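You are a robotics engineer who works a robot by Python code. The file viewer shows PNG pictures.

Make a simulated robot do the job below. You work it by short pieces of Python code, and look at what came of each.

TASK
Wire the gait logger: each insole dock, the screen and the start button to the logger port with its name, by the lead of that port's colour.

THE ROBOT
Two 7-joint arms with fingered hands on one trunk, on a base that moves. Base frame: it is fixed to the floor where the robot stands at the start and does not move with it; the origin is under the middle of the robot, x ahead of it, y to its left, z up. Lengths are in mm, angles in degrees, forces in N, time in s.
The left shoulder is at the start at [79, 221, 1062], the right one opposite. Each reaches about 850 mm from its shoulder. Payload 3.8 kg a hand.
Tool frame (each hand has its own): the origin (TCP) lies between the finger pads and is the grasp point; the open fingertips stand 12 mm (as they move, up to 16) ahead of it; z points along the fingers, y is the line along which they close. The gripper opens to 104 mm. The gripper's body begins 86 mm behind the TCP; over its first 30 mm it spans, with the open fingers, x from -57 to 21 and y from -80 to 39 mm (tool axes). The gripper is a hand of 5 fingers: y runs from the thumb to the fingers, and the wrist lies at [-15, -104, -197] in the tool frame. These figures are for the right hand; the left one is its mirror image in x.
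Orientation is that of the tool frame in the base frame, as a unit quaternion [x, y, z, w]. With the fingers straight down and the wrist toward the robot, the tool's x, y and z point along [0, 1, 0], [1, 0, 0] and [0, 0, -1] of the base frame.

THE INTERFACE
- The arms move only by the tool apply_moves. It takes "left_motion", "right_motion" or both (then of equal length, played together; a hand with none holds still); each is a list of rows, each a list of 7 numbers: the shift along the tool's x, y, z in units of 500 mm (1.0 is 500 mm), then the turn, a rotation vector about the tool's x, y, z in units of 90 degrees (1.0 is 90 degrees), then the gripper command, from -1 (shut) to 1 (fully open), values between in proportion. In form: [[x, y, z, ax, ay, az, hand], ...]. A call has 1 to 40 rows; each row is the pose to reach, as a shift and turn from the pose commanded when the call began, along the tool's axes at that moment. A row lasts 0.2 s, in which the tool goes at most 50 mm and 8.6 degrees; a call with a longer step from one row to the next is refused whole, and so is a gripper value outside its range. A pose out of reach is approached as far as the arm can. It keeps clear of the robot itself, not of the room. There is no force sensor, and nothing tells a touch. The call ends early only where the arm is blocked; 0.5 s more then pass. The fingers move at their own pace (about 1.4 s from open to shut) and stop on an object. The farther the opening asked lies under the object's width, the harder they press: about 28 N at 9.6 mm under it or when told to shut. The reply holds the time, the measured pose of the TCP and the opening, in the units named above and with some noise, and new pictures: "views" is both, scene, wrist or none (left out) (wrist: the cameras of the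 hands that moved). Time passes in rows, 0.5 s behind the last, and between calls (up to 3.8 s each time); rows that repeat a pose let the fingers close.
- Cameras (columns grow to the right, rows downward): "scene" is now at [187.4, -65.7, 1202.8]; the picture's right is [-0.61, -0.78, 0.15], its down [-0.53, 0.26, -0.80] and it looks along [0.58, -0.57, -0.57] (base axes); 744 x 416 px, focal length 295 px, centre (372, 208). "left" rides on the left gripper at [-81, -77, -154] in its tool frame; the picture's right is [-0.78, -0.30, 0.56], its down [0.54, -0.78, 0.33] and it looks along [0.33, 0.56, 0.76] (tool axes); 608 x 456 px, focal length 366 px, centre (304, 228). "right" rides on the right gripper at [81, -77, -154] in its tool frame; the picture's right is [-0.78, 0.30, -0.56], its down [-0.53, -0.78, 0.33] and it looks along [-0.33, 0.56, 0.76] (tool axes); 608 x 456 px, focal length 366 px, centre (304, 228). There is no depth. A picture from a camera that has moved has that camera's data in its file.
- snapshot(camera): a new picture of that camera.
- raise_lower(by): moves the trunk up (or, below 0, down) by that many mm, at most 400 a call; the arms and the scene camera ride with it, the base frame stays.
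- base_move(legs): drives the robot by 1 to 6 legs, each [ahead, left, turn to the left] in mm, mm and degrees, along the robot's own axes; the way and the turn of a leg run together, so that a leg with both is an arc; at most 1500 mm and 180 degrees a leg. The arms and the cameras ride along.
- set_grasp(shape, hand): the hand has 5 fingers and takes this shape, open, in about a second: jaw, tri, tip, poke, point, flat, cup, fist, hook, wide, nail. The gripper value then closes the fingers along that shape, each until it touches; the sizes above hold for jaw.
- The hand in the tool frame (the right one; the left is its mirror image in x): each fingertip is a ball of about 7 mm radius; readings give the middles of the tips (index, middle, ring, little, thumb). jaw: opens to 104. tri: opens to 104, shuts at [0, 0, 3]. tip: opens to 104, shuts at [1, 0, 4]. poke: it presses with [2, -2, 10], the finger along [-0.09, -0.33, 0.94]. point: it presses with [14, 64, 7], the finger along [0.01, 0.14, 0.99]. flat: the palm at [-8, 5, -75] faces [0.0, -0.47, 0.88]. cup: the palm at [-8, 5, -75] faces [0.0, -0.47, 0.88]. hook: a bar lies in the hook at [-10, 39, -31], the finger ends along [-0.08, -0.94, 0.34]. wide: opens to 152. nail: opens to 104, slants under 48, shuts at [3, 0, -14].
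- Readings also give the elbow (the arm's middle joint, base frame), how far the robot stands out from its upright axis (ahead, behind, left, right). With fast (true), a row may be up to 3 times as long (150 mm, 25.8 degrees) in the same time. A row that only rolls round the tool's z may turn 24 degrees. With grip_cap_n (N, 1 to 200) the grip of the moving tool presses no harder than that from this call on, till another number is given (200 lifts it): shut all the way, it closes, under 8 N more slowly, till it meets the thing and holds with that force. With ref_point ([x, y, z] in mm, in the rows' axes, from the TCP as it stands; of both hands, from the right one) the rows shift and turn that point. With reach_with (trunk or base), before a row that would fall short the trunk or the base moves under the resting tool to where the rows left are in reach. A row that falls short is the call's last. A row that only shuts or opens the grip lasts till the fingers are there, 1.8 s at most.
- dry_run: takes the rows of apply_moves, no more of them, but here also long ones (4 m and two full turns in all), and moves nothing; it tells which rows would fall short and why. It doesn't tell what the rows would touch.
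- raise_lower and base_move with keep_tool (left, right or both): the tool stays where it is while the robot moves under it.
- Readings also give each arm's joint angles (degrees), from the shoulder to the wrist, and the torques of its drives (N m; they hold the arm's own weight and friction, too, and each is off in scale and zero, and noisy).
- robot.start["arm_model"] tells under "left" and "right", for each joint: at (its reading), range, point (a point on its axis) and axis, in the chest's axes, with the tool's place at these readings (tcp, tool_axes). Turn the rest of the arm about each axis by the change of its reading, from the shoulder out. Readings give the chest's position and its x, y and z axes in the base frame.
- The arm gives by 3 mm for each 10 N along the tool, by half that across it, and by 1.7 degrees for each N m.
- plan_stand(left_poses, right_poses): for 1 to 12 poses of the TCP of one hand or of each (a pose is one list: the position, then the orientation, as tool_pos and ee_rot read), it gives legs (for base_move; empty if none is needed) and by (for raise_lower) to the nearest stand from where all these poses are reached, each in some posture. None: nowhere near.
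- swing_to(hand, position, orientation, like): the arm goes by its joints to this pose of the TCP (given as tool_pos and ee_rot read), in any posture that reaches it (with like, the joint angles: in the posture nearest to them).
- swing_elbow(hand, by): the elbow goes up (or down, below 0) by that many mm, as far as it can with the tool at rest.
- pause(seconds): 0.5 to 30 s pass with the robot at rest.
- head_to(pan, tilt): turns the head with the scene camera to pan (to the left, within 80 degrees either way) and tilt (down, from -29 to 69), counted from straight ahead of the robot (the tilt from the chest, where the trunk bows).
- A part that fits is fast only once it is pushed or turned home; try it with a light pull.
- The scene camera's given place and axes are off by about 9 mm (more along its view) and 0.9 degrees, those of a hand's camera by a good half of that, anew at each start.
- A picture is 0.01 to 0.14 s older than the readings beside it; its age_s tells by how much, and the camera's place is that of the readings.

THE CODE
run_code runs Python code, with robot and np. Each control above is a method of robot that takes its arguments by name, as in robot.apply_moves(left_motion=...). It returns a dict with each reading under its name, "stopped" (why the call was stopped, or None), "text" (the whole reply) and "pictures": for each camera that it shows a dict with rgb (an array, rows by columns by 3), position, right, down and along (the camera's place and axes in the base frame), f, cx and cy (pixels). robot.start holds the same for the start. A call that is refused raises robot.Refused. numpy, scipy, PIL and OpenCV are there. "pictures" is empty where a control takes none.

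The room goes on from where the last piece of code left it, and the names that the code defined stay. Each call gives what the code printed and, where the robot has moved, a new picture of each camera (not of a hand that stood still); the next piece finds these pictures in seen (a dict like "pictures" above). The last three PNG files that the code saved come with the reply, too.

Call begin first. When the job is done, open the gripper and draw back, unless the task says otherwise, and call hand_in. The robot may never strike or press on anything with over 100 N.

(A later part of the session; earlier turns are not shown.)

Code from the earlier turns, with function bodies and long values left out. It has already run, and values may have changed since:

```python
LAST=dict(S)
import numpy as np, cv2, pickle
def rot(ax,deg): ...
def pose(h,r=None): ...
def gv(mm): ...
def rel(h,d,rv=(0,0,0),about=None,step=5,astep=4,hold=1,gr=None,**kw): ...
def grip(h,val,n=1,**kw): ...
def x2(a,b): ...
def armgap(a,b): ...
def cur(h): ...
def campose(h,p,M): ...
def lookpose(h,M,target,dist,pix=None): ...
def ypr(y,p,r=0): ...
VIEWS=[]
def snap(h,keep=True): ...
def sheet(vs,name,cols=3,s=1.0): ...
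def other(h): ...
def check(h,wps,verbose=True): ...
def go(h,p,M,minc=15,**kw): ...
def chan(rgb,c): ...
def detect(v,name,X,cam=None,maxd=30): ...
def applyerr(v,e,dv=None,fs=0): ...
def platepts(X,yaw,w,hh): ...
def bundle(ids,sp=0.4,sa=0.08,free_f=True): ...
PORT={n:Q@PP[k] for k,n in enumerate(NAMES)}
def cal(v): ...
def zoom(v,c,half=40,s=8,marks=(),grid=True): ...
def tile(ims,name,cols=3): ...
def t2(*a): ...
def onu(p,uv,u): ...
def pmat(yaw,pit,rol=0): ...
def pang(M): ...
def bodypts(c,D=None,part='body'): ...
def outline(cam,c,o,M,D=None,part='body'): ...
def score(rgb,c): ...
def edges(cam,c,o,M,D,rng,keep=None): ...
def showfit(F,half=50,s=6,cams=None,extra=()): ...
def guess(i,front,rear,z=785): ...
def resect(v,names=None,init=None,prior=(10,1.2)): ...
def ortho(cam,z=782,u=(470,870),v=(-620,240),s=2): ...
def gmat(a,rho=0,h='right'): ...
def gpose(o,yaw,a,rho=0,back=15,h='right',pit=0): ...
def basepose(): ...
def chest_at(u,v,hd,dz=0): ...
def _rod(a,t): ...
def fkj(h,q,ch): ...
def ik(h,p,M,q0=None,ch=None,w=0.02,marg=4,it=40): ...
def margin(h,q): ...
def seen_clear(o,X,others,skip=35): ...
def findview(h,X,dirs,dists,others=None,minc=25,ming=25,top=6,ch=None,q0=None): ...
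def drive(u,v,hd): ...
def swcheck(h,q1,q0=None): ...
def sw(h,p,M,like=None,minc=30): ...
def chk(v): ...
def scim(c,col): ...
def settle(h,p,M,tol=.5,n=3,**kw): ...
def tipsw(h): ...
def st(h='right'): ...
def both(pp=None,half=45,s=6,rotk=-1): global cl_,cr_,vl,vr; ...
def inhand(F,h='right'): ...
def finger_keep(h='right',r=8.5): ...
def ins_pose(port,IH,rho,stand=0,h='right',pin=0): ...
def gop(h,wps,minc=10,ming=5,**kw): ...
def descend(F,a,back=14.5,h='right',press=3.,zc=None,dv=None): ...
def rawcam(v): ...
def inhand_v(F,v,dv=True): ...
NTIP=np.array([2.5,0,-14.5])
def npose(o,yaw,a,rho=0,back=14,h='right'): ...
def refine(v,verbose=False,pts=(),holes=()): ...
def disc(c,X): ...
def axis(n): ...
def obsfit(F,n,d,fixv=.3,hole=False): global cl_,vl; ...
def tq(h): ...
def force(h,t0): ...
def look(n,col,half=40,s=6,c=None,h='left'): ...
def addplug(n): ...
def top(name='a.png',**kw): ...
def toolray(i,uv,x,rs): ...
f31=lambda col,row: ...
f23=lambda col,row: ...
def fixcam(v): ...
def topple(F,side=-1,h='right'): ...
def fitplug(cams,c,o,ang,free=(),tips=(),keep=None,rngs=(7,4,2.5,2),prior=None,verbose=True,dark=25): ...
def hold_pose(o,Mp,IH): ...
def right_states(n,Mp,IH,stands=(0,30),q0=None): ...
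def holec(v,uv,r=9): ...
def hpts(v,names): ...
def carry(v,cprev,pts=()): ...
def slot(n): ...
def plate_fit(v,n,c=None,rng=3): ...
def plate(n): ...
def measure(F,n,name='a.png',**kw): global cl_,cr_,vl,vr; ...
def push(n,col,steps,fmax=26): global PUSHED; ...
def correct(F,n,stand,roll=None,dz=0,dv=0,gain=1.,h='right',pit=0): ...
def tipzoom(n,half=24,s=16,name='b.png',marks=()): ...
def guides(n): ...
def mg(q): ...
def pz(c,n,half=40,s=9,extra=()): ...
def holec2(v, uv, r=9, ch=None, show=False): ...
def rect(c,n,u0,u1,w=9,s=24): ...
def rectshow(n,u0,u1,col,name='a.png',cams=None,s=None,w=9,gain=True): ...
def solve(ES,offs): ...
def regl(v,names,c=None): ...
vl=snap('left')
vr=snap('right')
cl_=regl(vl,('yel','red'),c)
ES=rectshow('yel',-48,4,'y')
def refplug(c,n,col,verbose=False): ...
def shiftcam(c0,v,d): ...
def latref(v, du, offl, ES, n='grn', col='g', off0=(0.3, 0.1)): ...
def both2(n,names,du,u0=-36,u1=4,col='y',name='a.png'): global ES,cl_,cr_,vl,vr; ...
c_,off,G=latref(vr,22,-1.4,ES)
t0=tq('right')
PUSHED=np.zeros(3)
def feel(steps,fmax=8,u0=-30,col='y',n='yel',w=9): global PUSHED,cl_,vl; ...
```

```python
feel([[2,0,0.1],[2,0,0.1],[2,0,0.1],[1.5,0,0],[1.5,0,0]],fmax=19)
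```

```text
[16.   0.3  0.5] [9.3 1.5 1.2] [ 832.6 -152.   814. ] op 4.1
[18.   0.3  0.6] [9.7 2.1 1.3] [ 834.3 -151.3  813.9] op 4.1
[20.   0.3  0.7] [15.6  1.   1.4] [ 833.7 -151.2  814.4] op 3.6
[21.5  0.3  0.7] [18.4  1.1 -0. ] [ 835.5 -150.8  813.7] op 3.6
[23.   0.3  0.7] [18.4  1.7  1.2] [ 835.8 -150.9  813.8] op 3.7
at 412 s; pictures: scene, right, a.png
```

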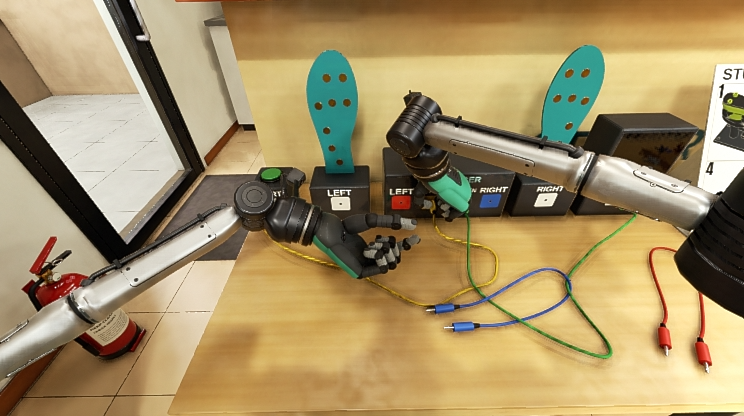

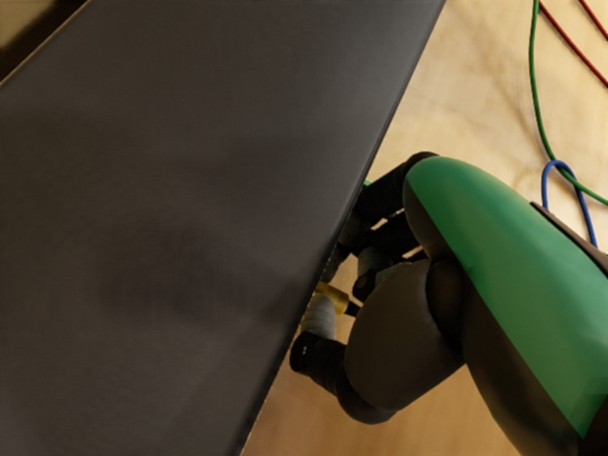

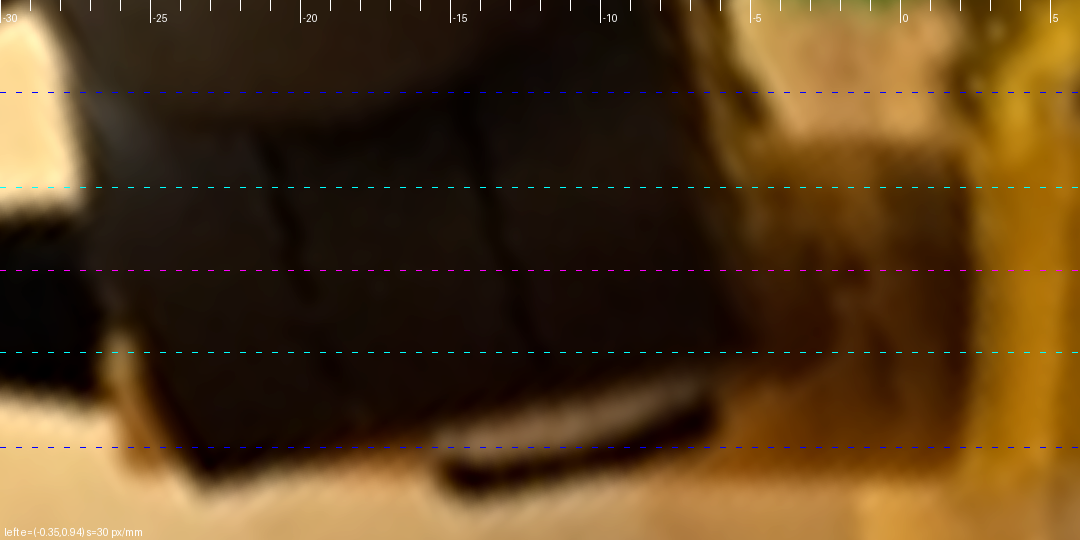

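```python
rel('right',[-7,0,-0.5],step=3); print(force('right',t0))
rel('right',[-2,0,0]); print(force('right',t0))
f=force('right',t0)
if f[0]>-2.5:
    rel('right',[-2,0,0]); print(force('right',t0))
vl=snap('left'); c=dict(cl_); c['rgb']=vl['rgb']; cl_=c
rectshow('yel',-30,6,'y',cams=[cl_]); st()
```

```text
[-0.29 -1.92  0.11]
[2.43 1.23 2.41]
[-3.85  0.67  0.58]
[ 832.81 -151.83  813.6 ] tips [ 835.11 -163.02  825.15  829.92 -143.92  830.94] tq [22.77, -1.49, 3.75, 1.45, -0.11, -0.69, -0.12] op 3.7
at 414 s; pictures: scene, a.png
```

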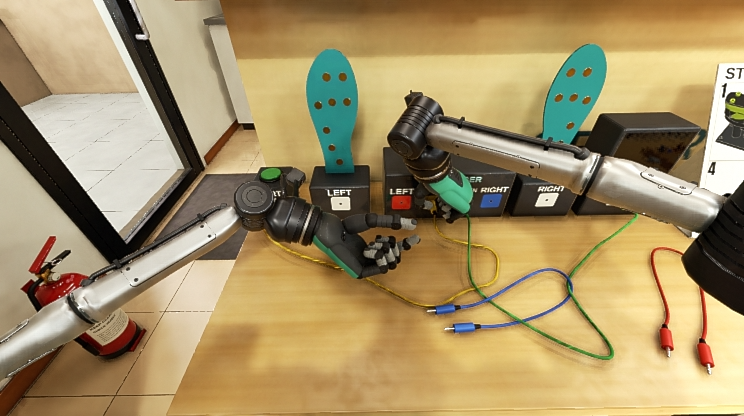

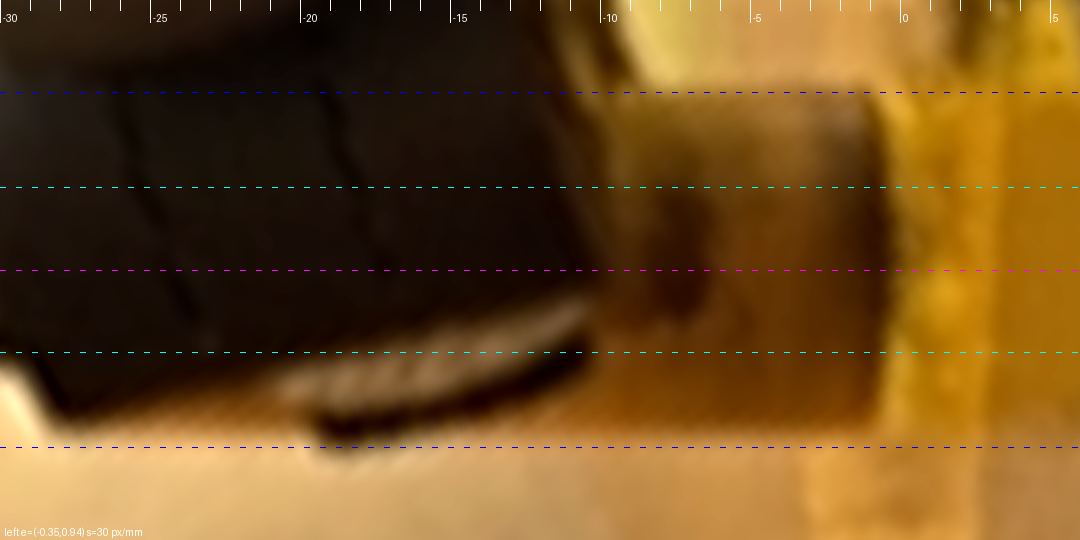

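```python
rel('right',[6,0,0],step=3); print(force('right',t0))
rel('right',[-3.5,0,0],step=3); print(force('right',t0))
grip('right',gv(17),n=2); st(); print(force('right',t0))
rel('right',[-5,-5,22],step=6); st()
rel('right',[-12,-15,35],step=12)
addplug('yel')
vl=snap('left'); c=dict(cl_); c['rgb']=vl['rgb']; cl_=c
rectshow('yel',-42,6,'y',cams=[cl_])
```

```text
[7.09 0.7  1.38]
[-0.5  -0.9  -0.74]
[ 834.11 -150.1   814.9 ] tips [ 833.86 -169.56  825.99  830.85 -136.21  833.03] tq [21.54, 3.66, 3.12, -1.52, -0.84, -1.02, 0.06] op 19.4
[ 0.14 -5.16 -2.56]
[ 829.19 -156.91  833.7 ] tips [ 829.4  -175.93  844.54  825.91 -143.22  851.97] tq [23.97, -1.04, 4.46, 0.37, -0.44, -0.3, -0.08] op 18.5
at 420 s; pictures: scene, right, a.png
```

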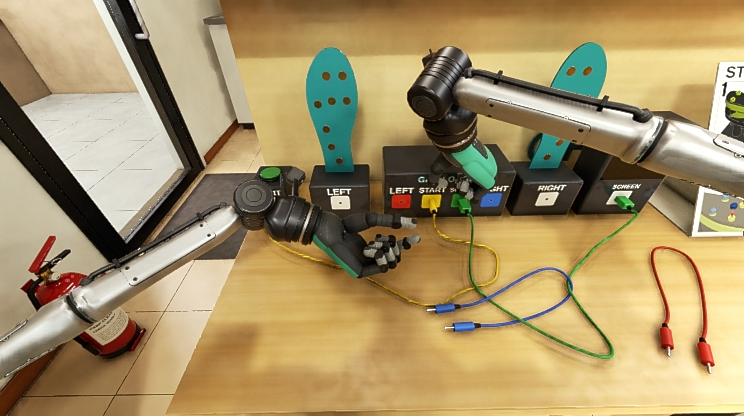

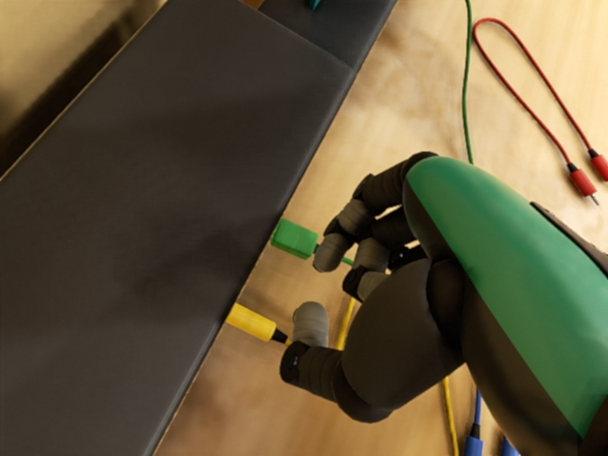

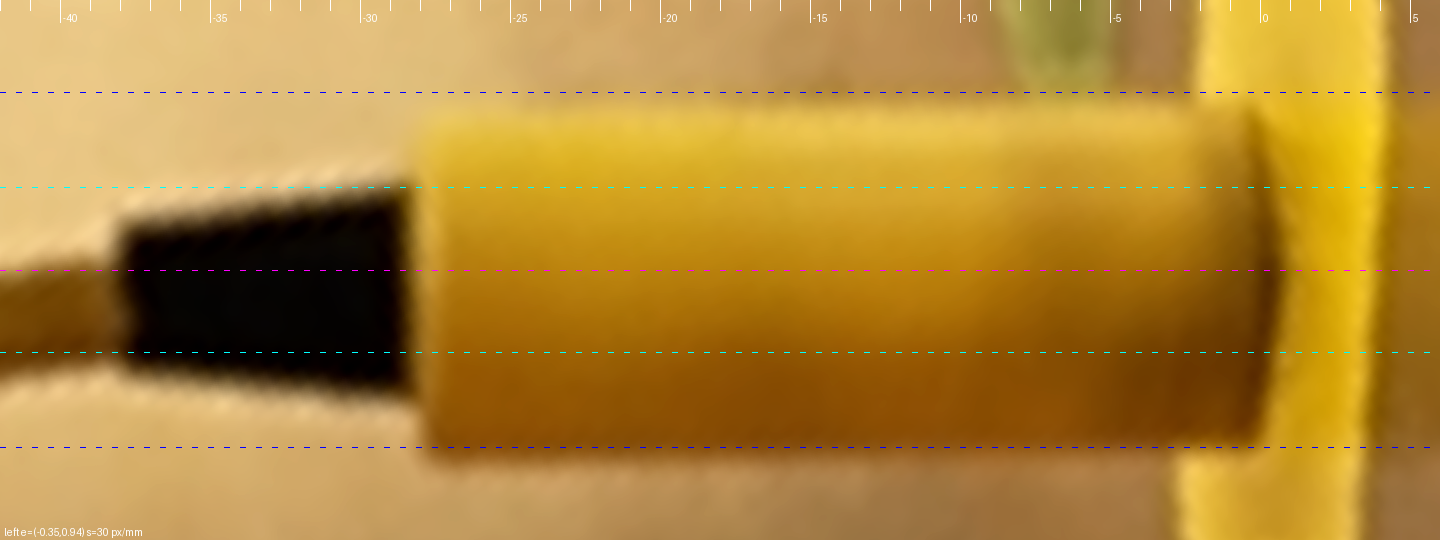

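```python
tile([zoom(cl_,PORT['grn'],45,8)],'b.png',cols=1)
_,pl,Ml,ql=cur('left')
gop('left',[(pl+[-50,130,70],Ml)],minc=15)
_,p,M,q=cur('right')
gop('right',[(p+[-30,-10,20],M),(np.array([720,-300,950.]),rot([0,0,1],60)@M)],minc=4)
top()
print(cur('left'),cur('right'))
```

```text
check left clear (42.9, 15) gap 107.4 ikerr 0.0 [59, 60, -47, 107, 130, -64, 116]
check right clear (33.3, 15) gap 172.8 ikerr 0.0 [105, 70, -76, 111, 78, -82, 73]
('left', array([661.44,  37.58, 945.3 ]), array([[-1.  , -0.07, -0.03],
       [ 0.05, -0.23, -0.97],
       [ 0.06, -0.97,  0.24]]), [60.3, 61.1, -47.9, 107.1, 130.9, -63.3, 115.9]) ('right', array([ 719.97, -300.96,  950.6 ]), array([[ 0.47,  0.88, -0.07],
       [ 0.84, -0.43,  0.34],
       [ 0.27, -0.22, -0.94]]), [103.5, 70.1, -74.3, 110.4, 78.0, -82.0, 72.6])
at 424 s; pictures: scene, right, left, b.png, a.png
```

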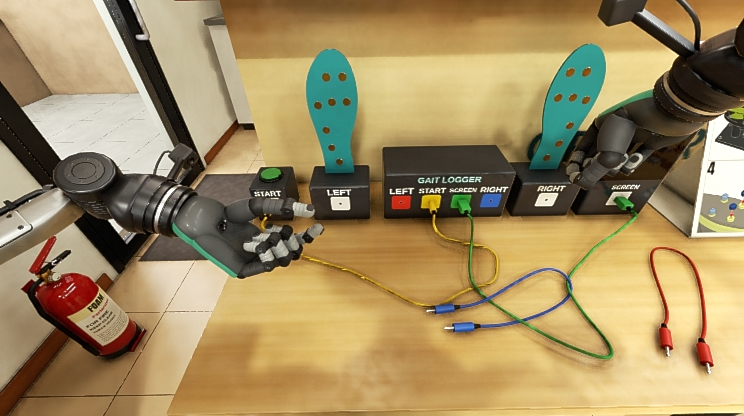

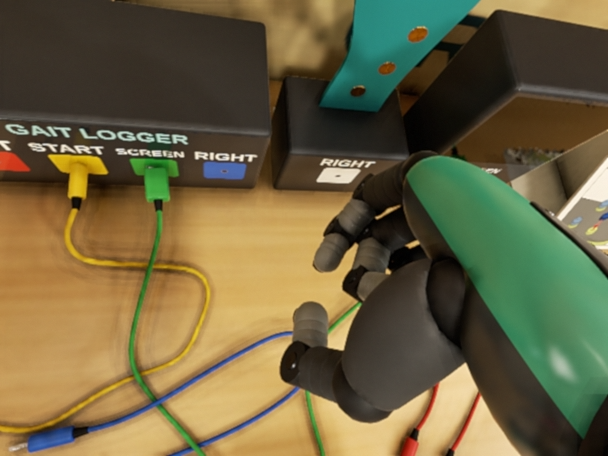

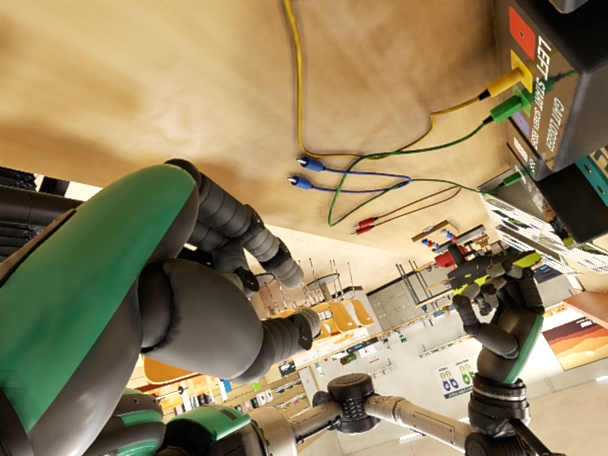

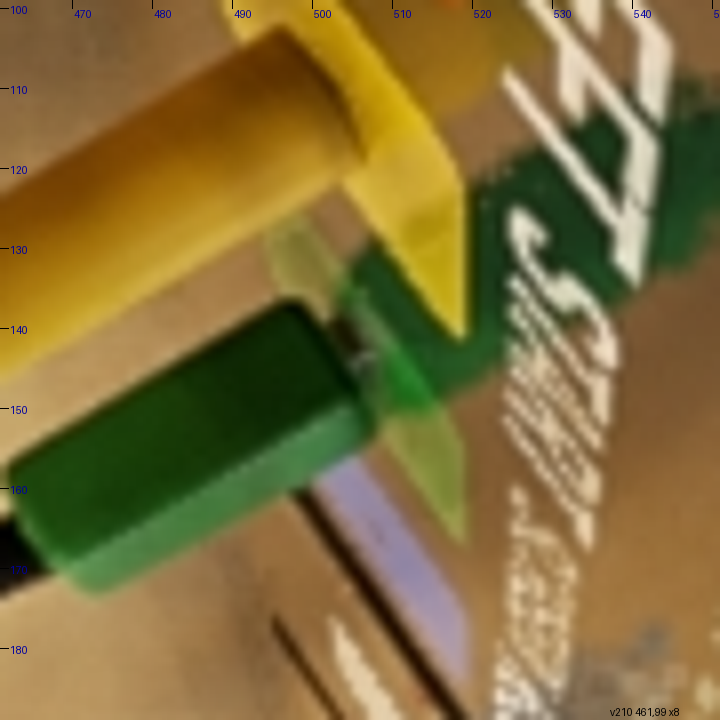

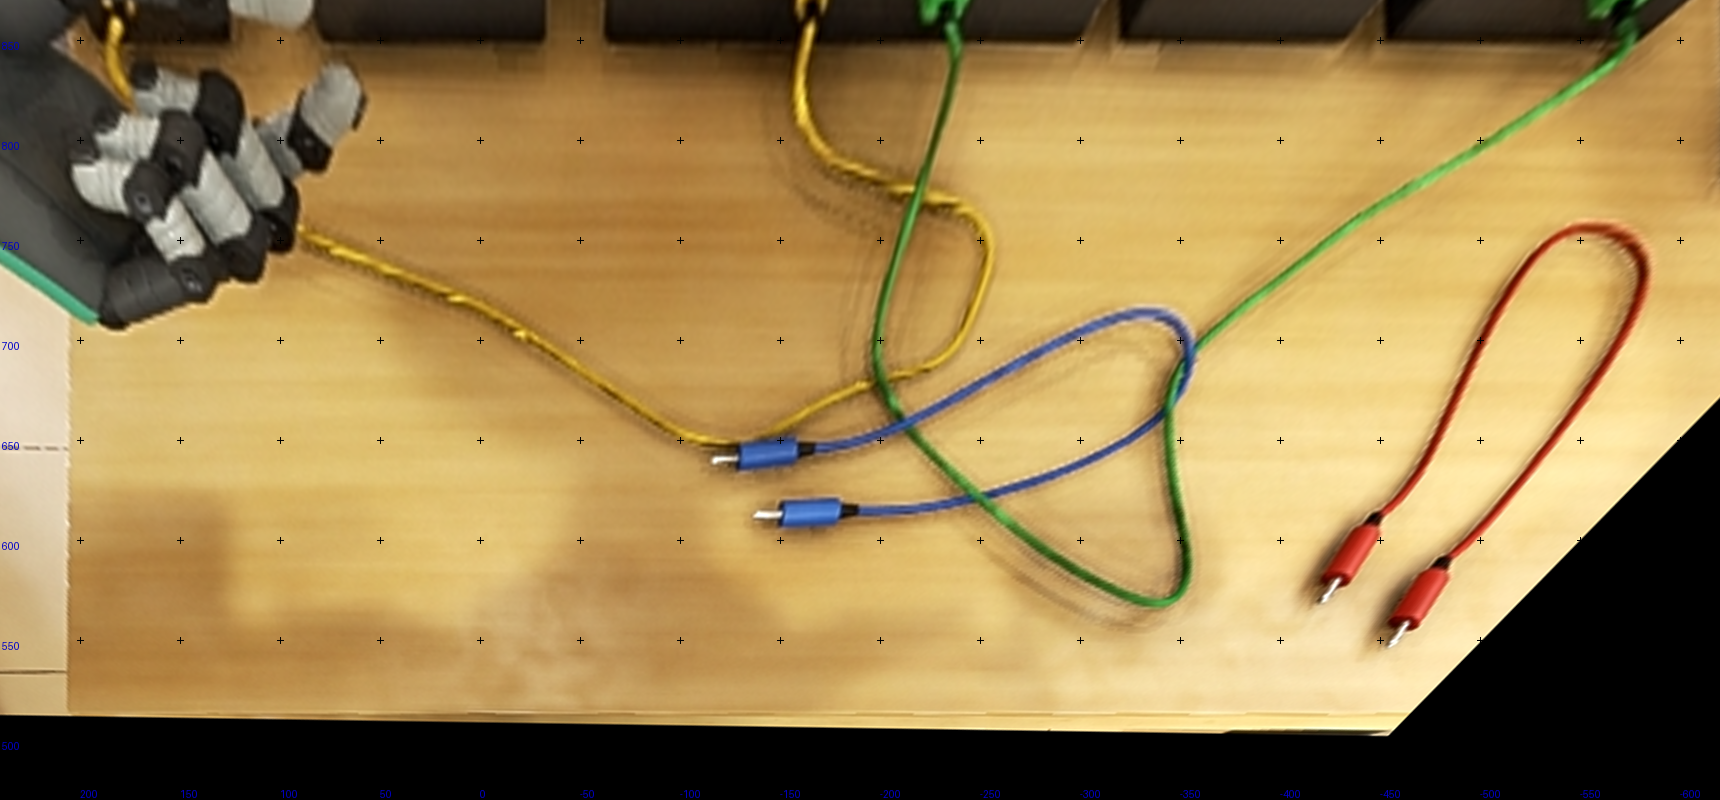

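```python
print([(v['id'],v['cam']) for v in VIEWS[200:]])
c0=np.array([495,142.])
tile([zoom(VIEWS[i],c0,30,8) for i in (204,206,208,210,212,213,215,216) if i<len(VIEWS) and VIEWS[i]['cam']=='left'],'a.png',cols=3)
```

```text
[(200, 'right'), (201, 'right'), (202, 'left'), (203, 'right'), (204, 'left'), (205, 'right'), (206, 'left'), (207, 'right'), (208, 'left'), (209, 'right'), (210, 'left'), (211, 'right'), (212, 'left'), (213, 'left'), (214, 'left'), (215, 'left'), (216, 'left'), (217, 'scene')]
at 424 s; pictures: a.png
```

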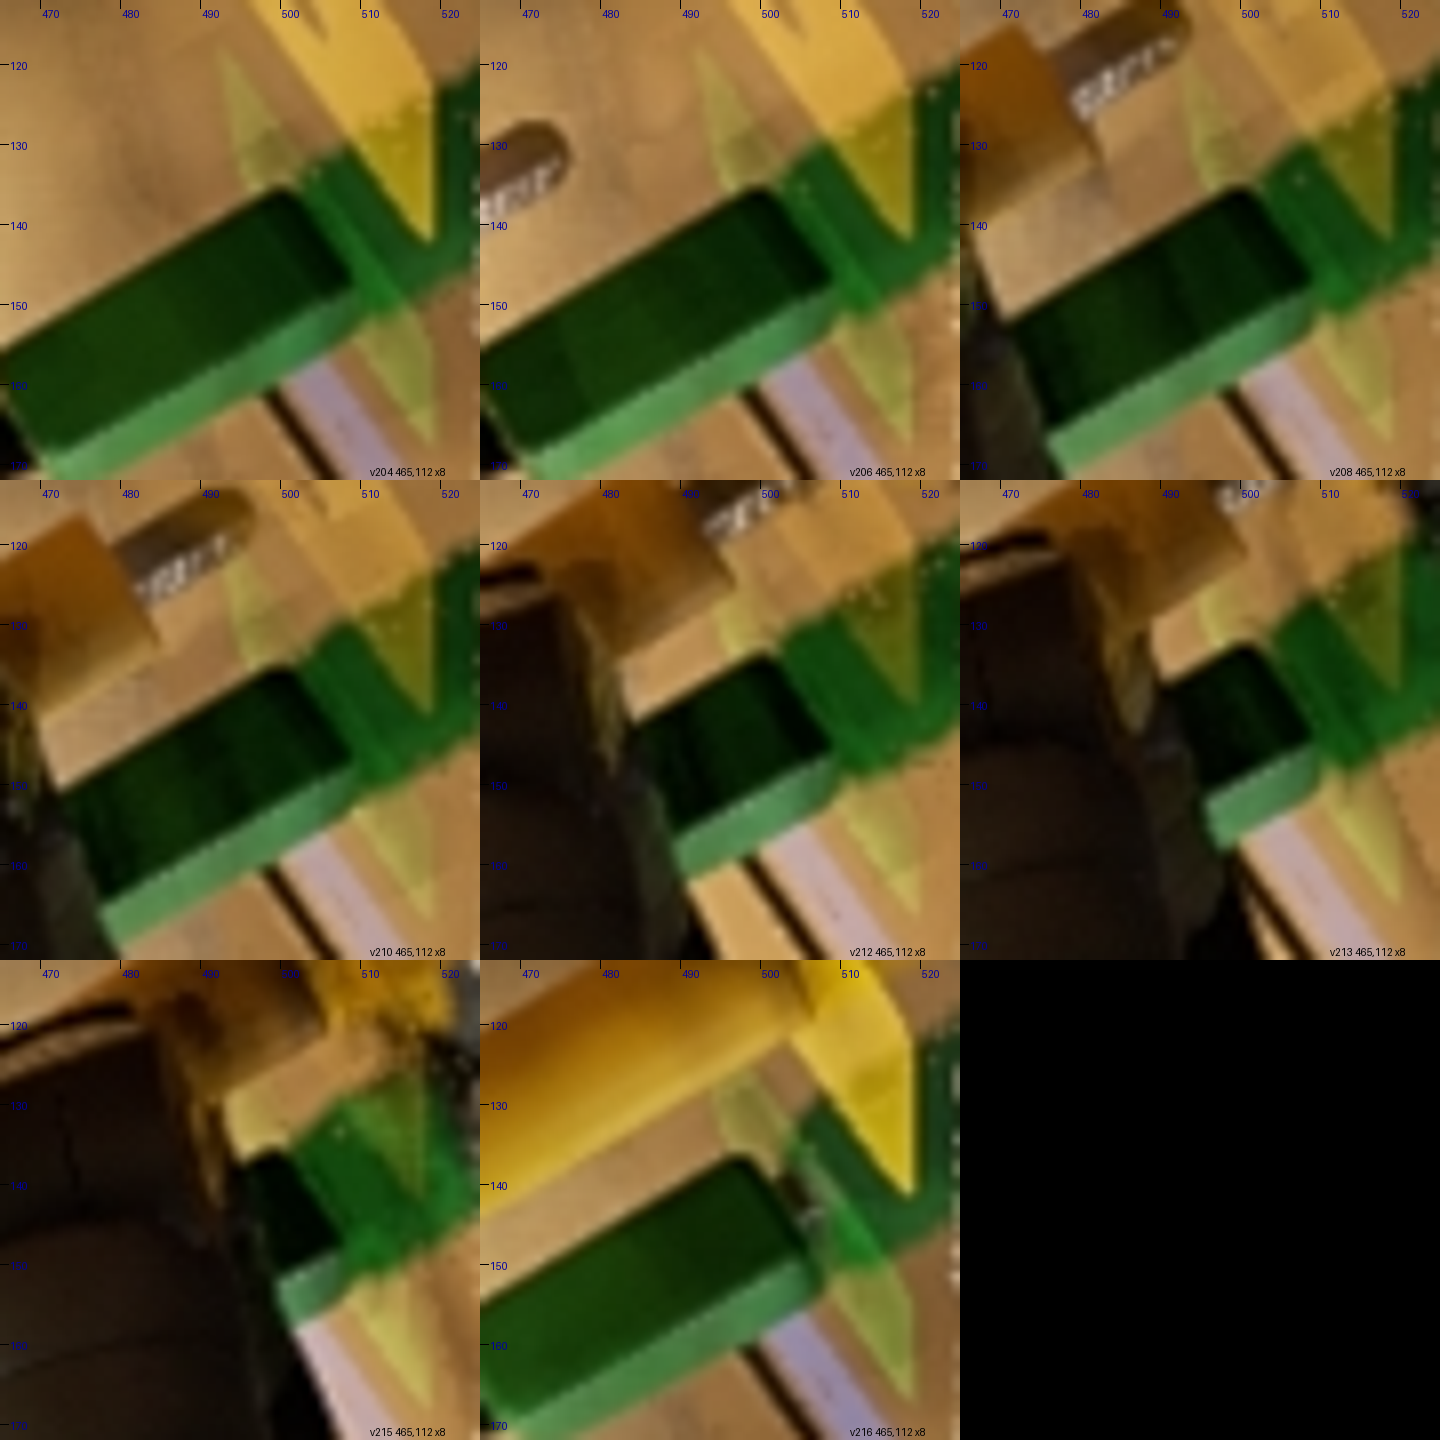

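```python
a=22; rho=25
IH=(NTIP+gmat(a).T@np.array([15,0,-1.0]),gmat(a).T)
pi_,Mi=ins_pose(PORT['grn'],IH,rho,29,pin=0)
grip('right',gv(12),n=1)
wps=[(pi_+[-10,-25,60],Mi),(pi_+[0,-10,25],Mi)]
print(check('right',wps)); print(check('right',wps+[(pi_,Mi)]))
```

```text
check right clear (9.5, 0) gap 209.9 ikerr 0.0 [95, 41, -82, 92, 61, -92, 151]
(9.5, 209.9, np.float64(0.022589089392823527))
check right clear (-8.7, 0) gap 193.6 ikerr 0.0 [93, 40, -83, 91, 59, -90, 153]
(-8.7, 193.6, np.float64(0.022589089392823527))
at 425 s; pictures: scene, right
```

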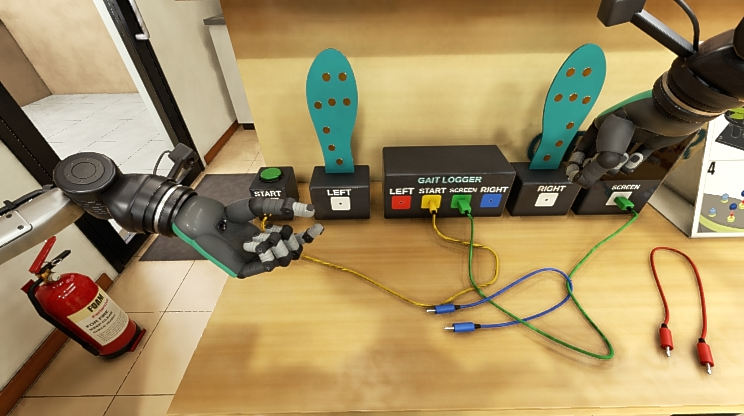

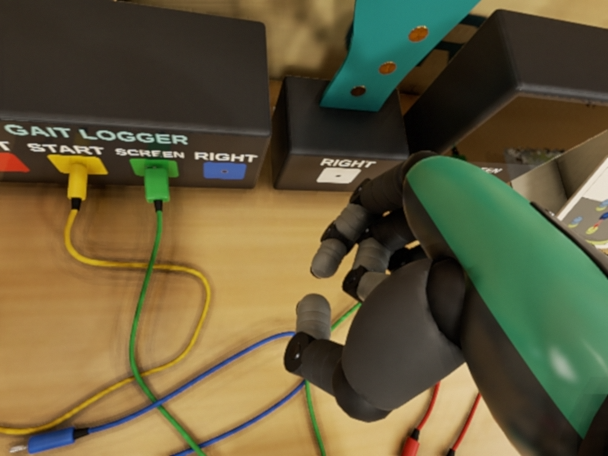

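```python
gop('right',wps,minc=5,step=25)
vr=snap('right'); cr_=refine(vr,True)
try: cr_=plate_fit(vr,'blu',cr_)
except Exception as ex: print(ex)
G=fitplug([cr_],'g',PORT['grn']-[2,0,0],[0,0,0],prior=[20,20,.02,3,.1,.1],keep=finger_keep())
Yp=fitplug([cr_],'y',PORT['yel']-[.5,0,0],[0,0,0],prior=[20,20,.02,3,.1,.1],keep=finger_keep())
tile(showfit(G,half=60,s=6)+showfit(Yp,half=60,s=6),'a.png',cols=2); st()
```

```text
check right clear (9.5, 0) gap 209.9 ikerr 0.0 [95, 41, -82, 92, 61, -92, 151]
view 218 right [] 0 [0. 0. 0. 0. 0. 0.]
plate blu 50 shift [ 1.18 -0.95  0.24]
fit g o [ 846.38 -210.66  824.03] ang [ 5.36 -0.    0.  ] n [100] med 0.19 sd [0.09 0.12 0.02 0.43 0.1  0.1 ]
fit y o [ 850.23 -152.39  823.95] ang [ 0.16 -0.   -0.  ] n [73] med 0.26 sd [0.13 0.19 0.02 0.58 0.1  0.  ]
[ 808.   -213.33  838.7 ] tips [ 805.32 -231.03  845.95  803.9  -206.29  858.2 ] tq [20.59, 0.94, 4.79, 1.28, -0.45, 0.03, -0.02] op 12.3
at 428 s; pictures: scene, right, a.png
```

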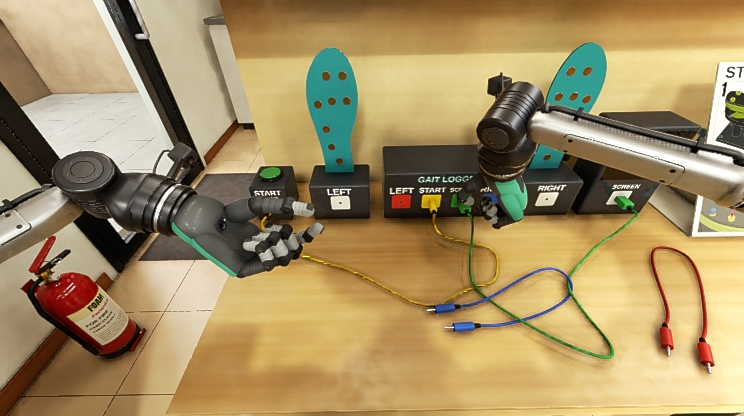

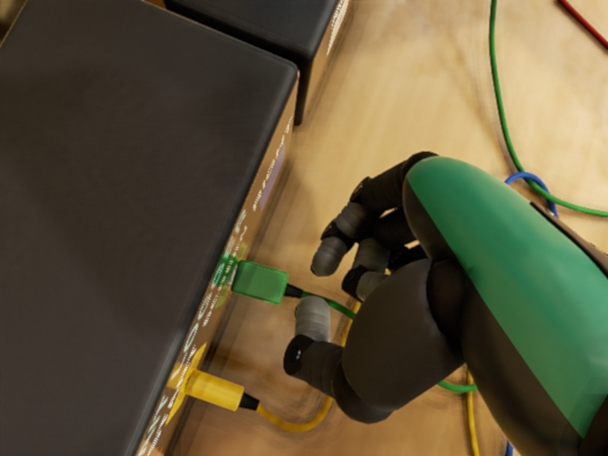

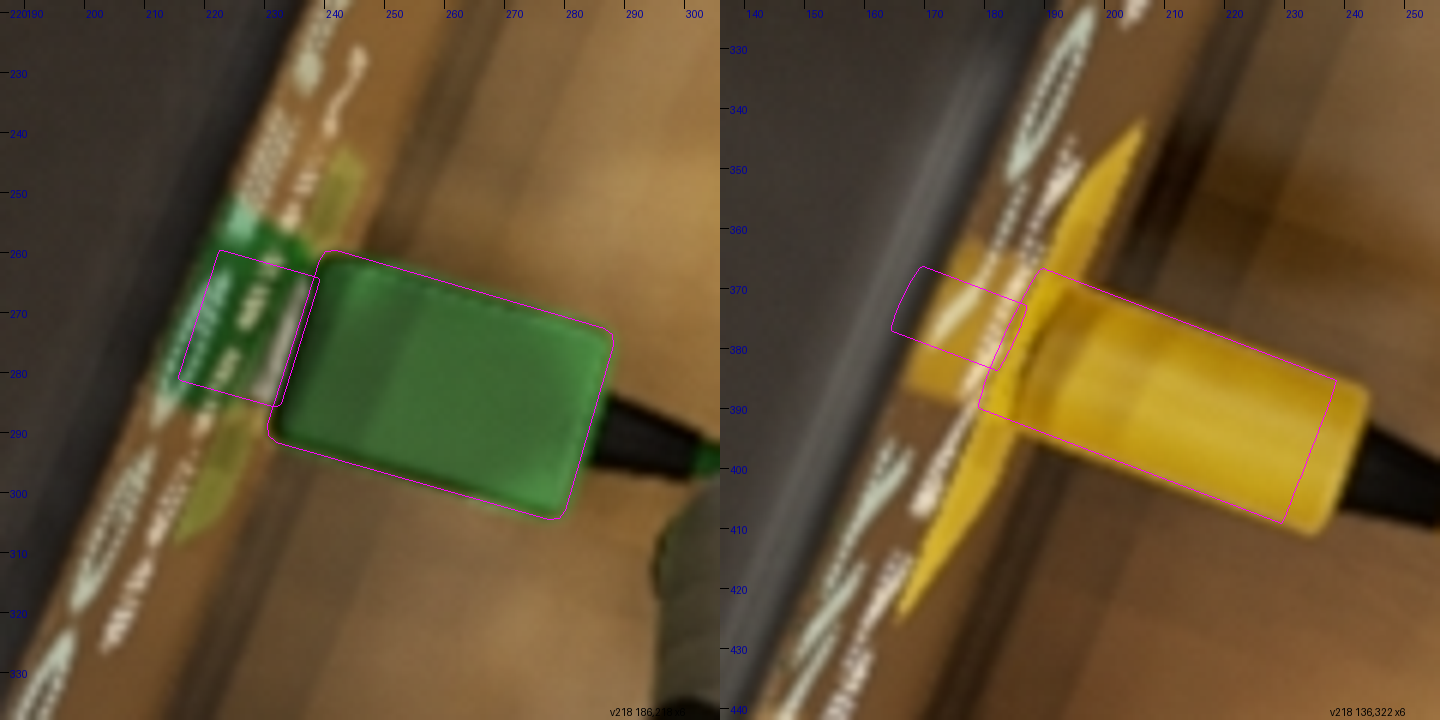

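```python
t0=tq('right')
rel('right',[0,5.5,-27.5],step=7); st(); print(force('right',t0))
grip('right',gv(7),n=2,grip_cap_n=5); st()
rel('right',[5,1.5,0],step=2.5); st(); print(force('right',t0))
vr=snap('right'); tile([zoom(vr,np.array([290,280.]),70,6)],'a.png',cols=1)
```

```text
[ 808.24 -208.9   809.4 ] tips [ 805.61 -226.6   816.67  804.12 -201.85  828.89] tq [21.58, 0.28, 4.72, 1.47, -0.42, 0.02, -0.04] op 12.3
[-0.48  0.36  0.89]
[ 808.08 -209.06  809.9 ] tips [ 806.66 -224.44  818.09  804.61 -204.11  828.45] tq [21.38, 0.68, 4.78, 1.42, -0.4, -0.02, -0.05] op 7.3
[ 811.28 -207.3   811.9 ] tips [ 810.25 -222.95  820.75  807.85 -202.31  830.44] tq [22.0, 0.03, 4.91, 1.36, -0.42, 0.07, -0.04] op 6.9
[-0.3   0.51  1.32]
at 432 s; pictures: scene, right, a.png
```

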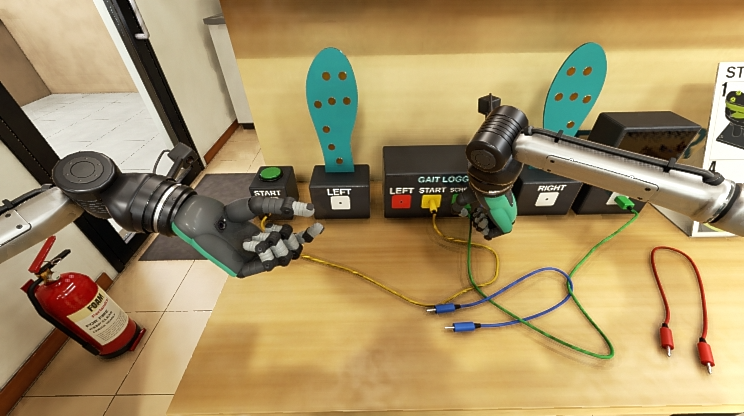

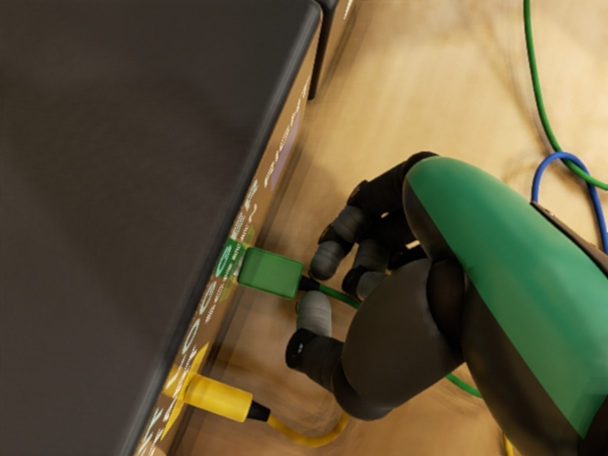

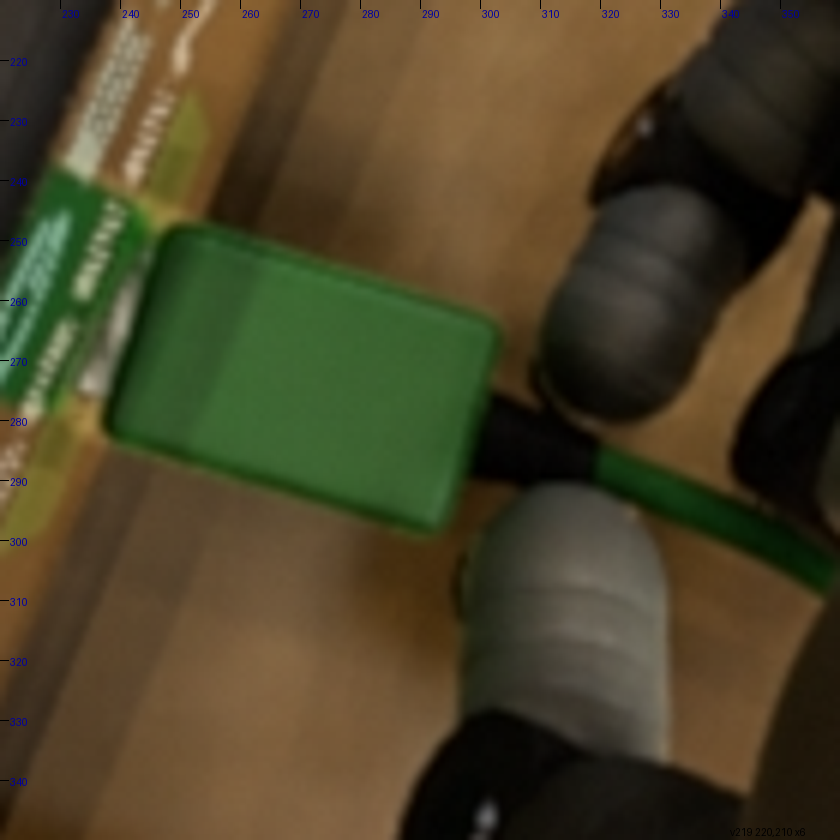

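```python
grip('right',gv(7),n=1,grip_cap_n=16)
S_=np.zeros(3)
for s_ in ([3,0.7,-0.5],[2,0.7,0],[2,0.5,0],[2,0,0],[1.5,0,0],[1.5,0,0],[1.5,0,0]):
    rel('right',s_,step=2); S_+=s_; f=force('right',t0); print(S_,f.round(1),LAST['right_opening'])
    if np.linalg.norm(f)>12: break
v1=snap('right')
rel('right',[-S_[0]-2,0,0],step=4); print(force('right',t0))
v2=snap('right')
tile([zoom(v1,np.array([290,280.]),60,6),zoom(v2,np.array([280,280.]),60,6)],'a.png',cols=2)
```

```text
[ 3.   0.7 -0.5] [ 1.3  0.4 -0.1] 6.9
[ 5.   1.4 -0.5] [5.6 0.4 0.5] 7.8
[ 7.   1.9 -0.5] [ 8.5 -0.5  1.7] 8.5
[ 9.   1.9 -0.5] [12.  -0.2  1.3] 8.4
[ 0.07 -1.77  1.69]
at 436 s; pictures: scene, a.png
```

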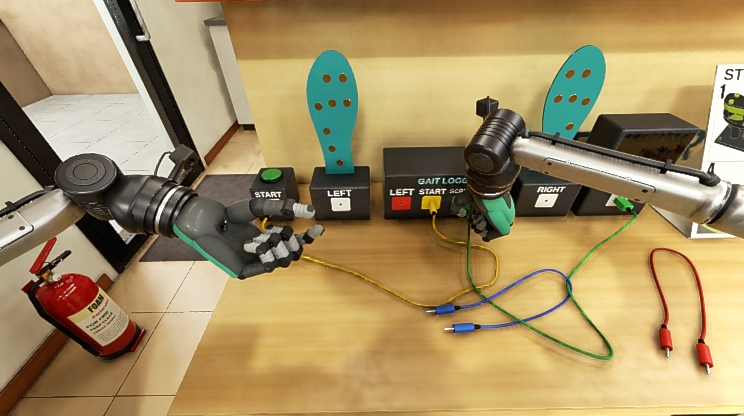

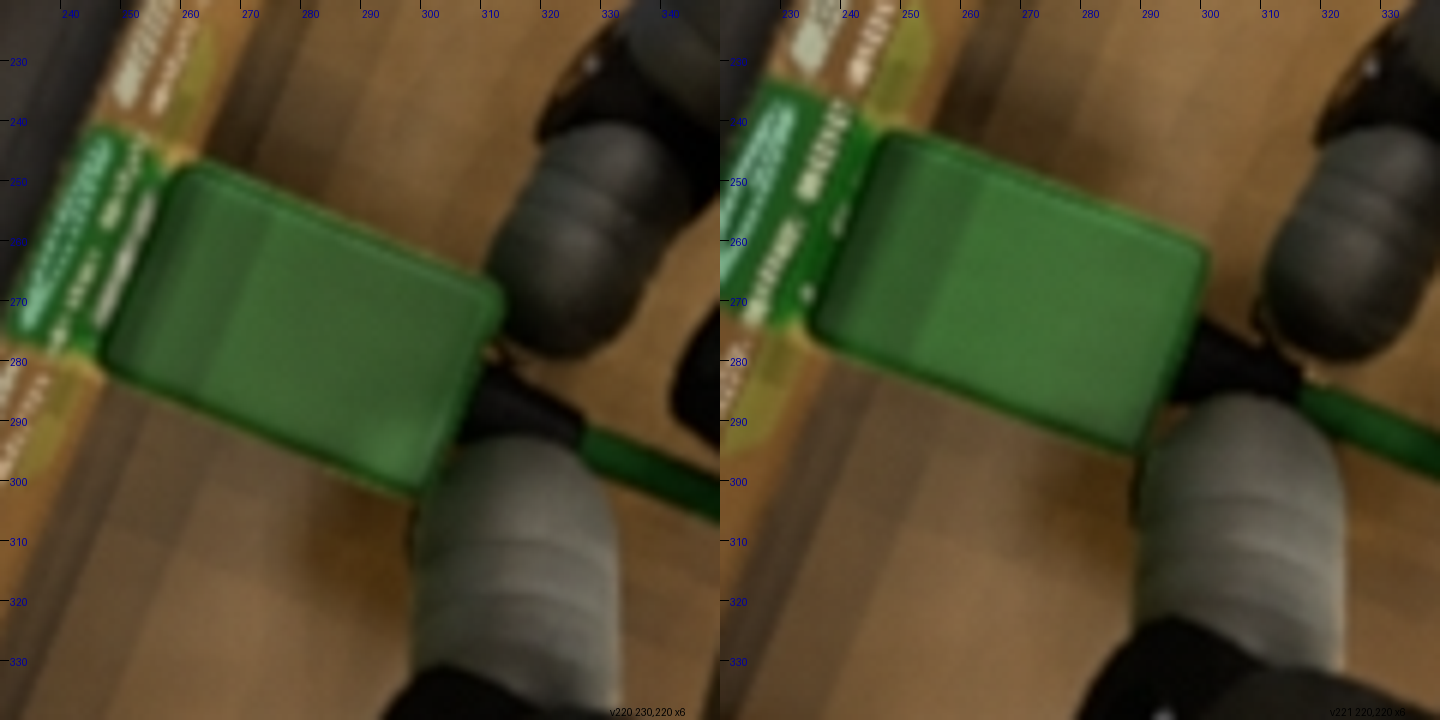

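```python
rel('right',[-3,-1,0],step=3)
grip('right',gv(13),n=2)
rel('right',[0,-8,22],step=7)
vr=snap('right'); cr_=refine(vr,True); cr_=plate_fit(vr,'blu',cr_)
G=fitplug([cr_],'g',PORT['grn']-[1,0,0],[0,0,0],prior=[20,20,.02,3,.1,.1],keep=finger_keep())
rectshow('grn',-40,6,'g',cams=[cr_],w=14); st()
rectshow('yel',-40,6,'y',cams=[cr_],w=14,name='b.png')
```

```text
view 222 right [] 0 [0. 0. 0. 0. 0. 0.]
plate blu 52 shift [ 1.15 -0.82  0.39]
fit g o [ 847.28 -210.4   824.03] ang [ 1.32 -0.    0.  ] n [87] med 0.2 sd [0.12 0.11 0.02 0.42 0.1  0.1 ]
[ 806.87 -215.85  832.8 ] tips [ 804.33 -234.2   838.82  803.64 -210.16  852.06] tq [21.72, -0.24, 4.81, 0.86, -0.36, -0.06, -0.06] op 12.6
at 439 s; pictures: scene, right, a.png, b.png
```

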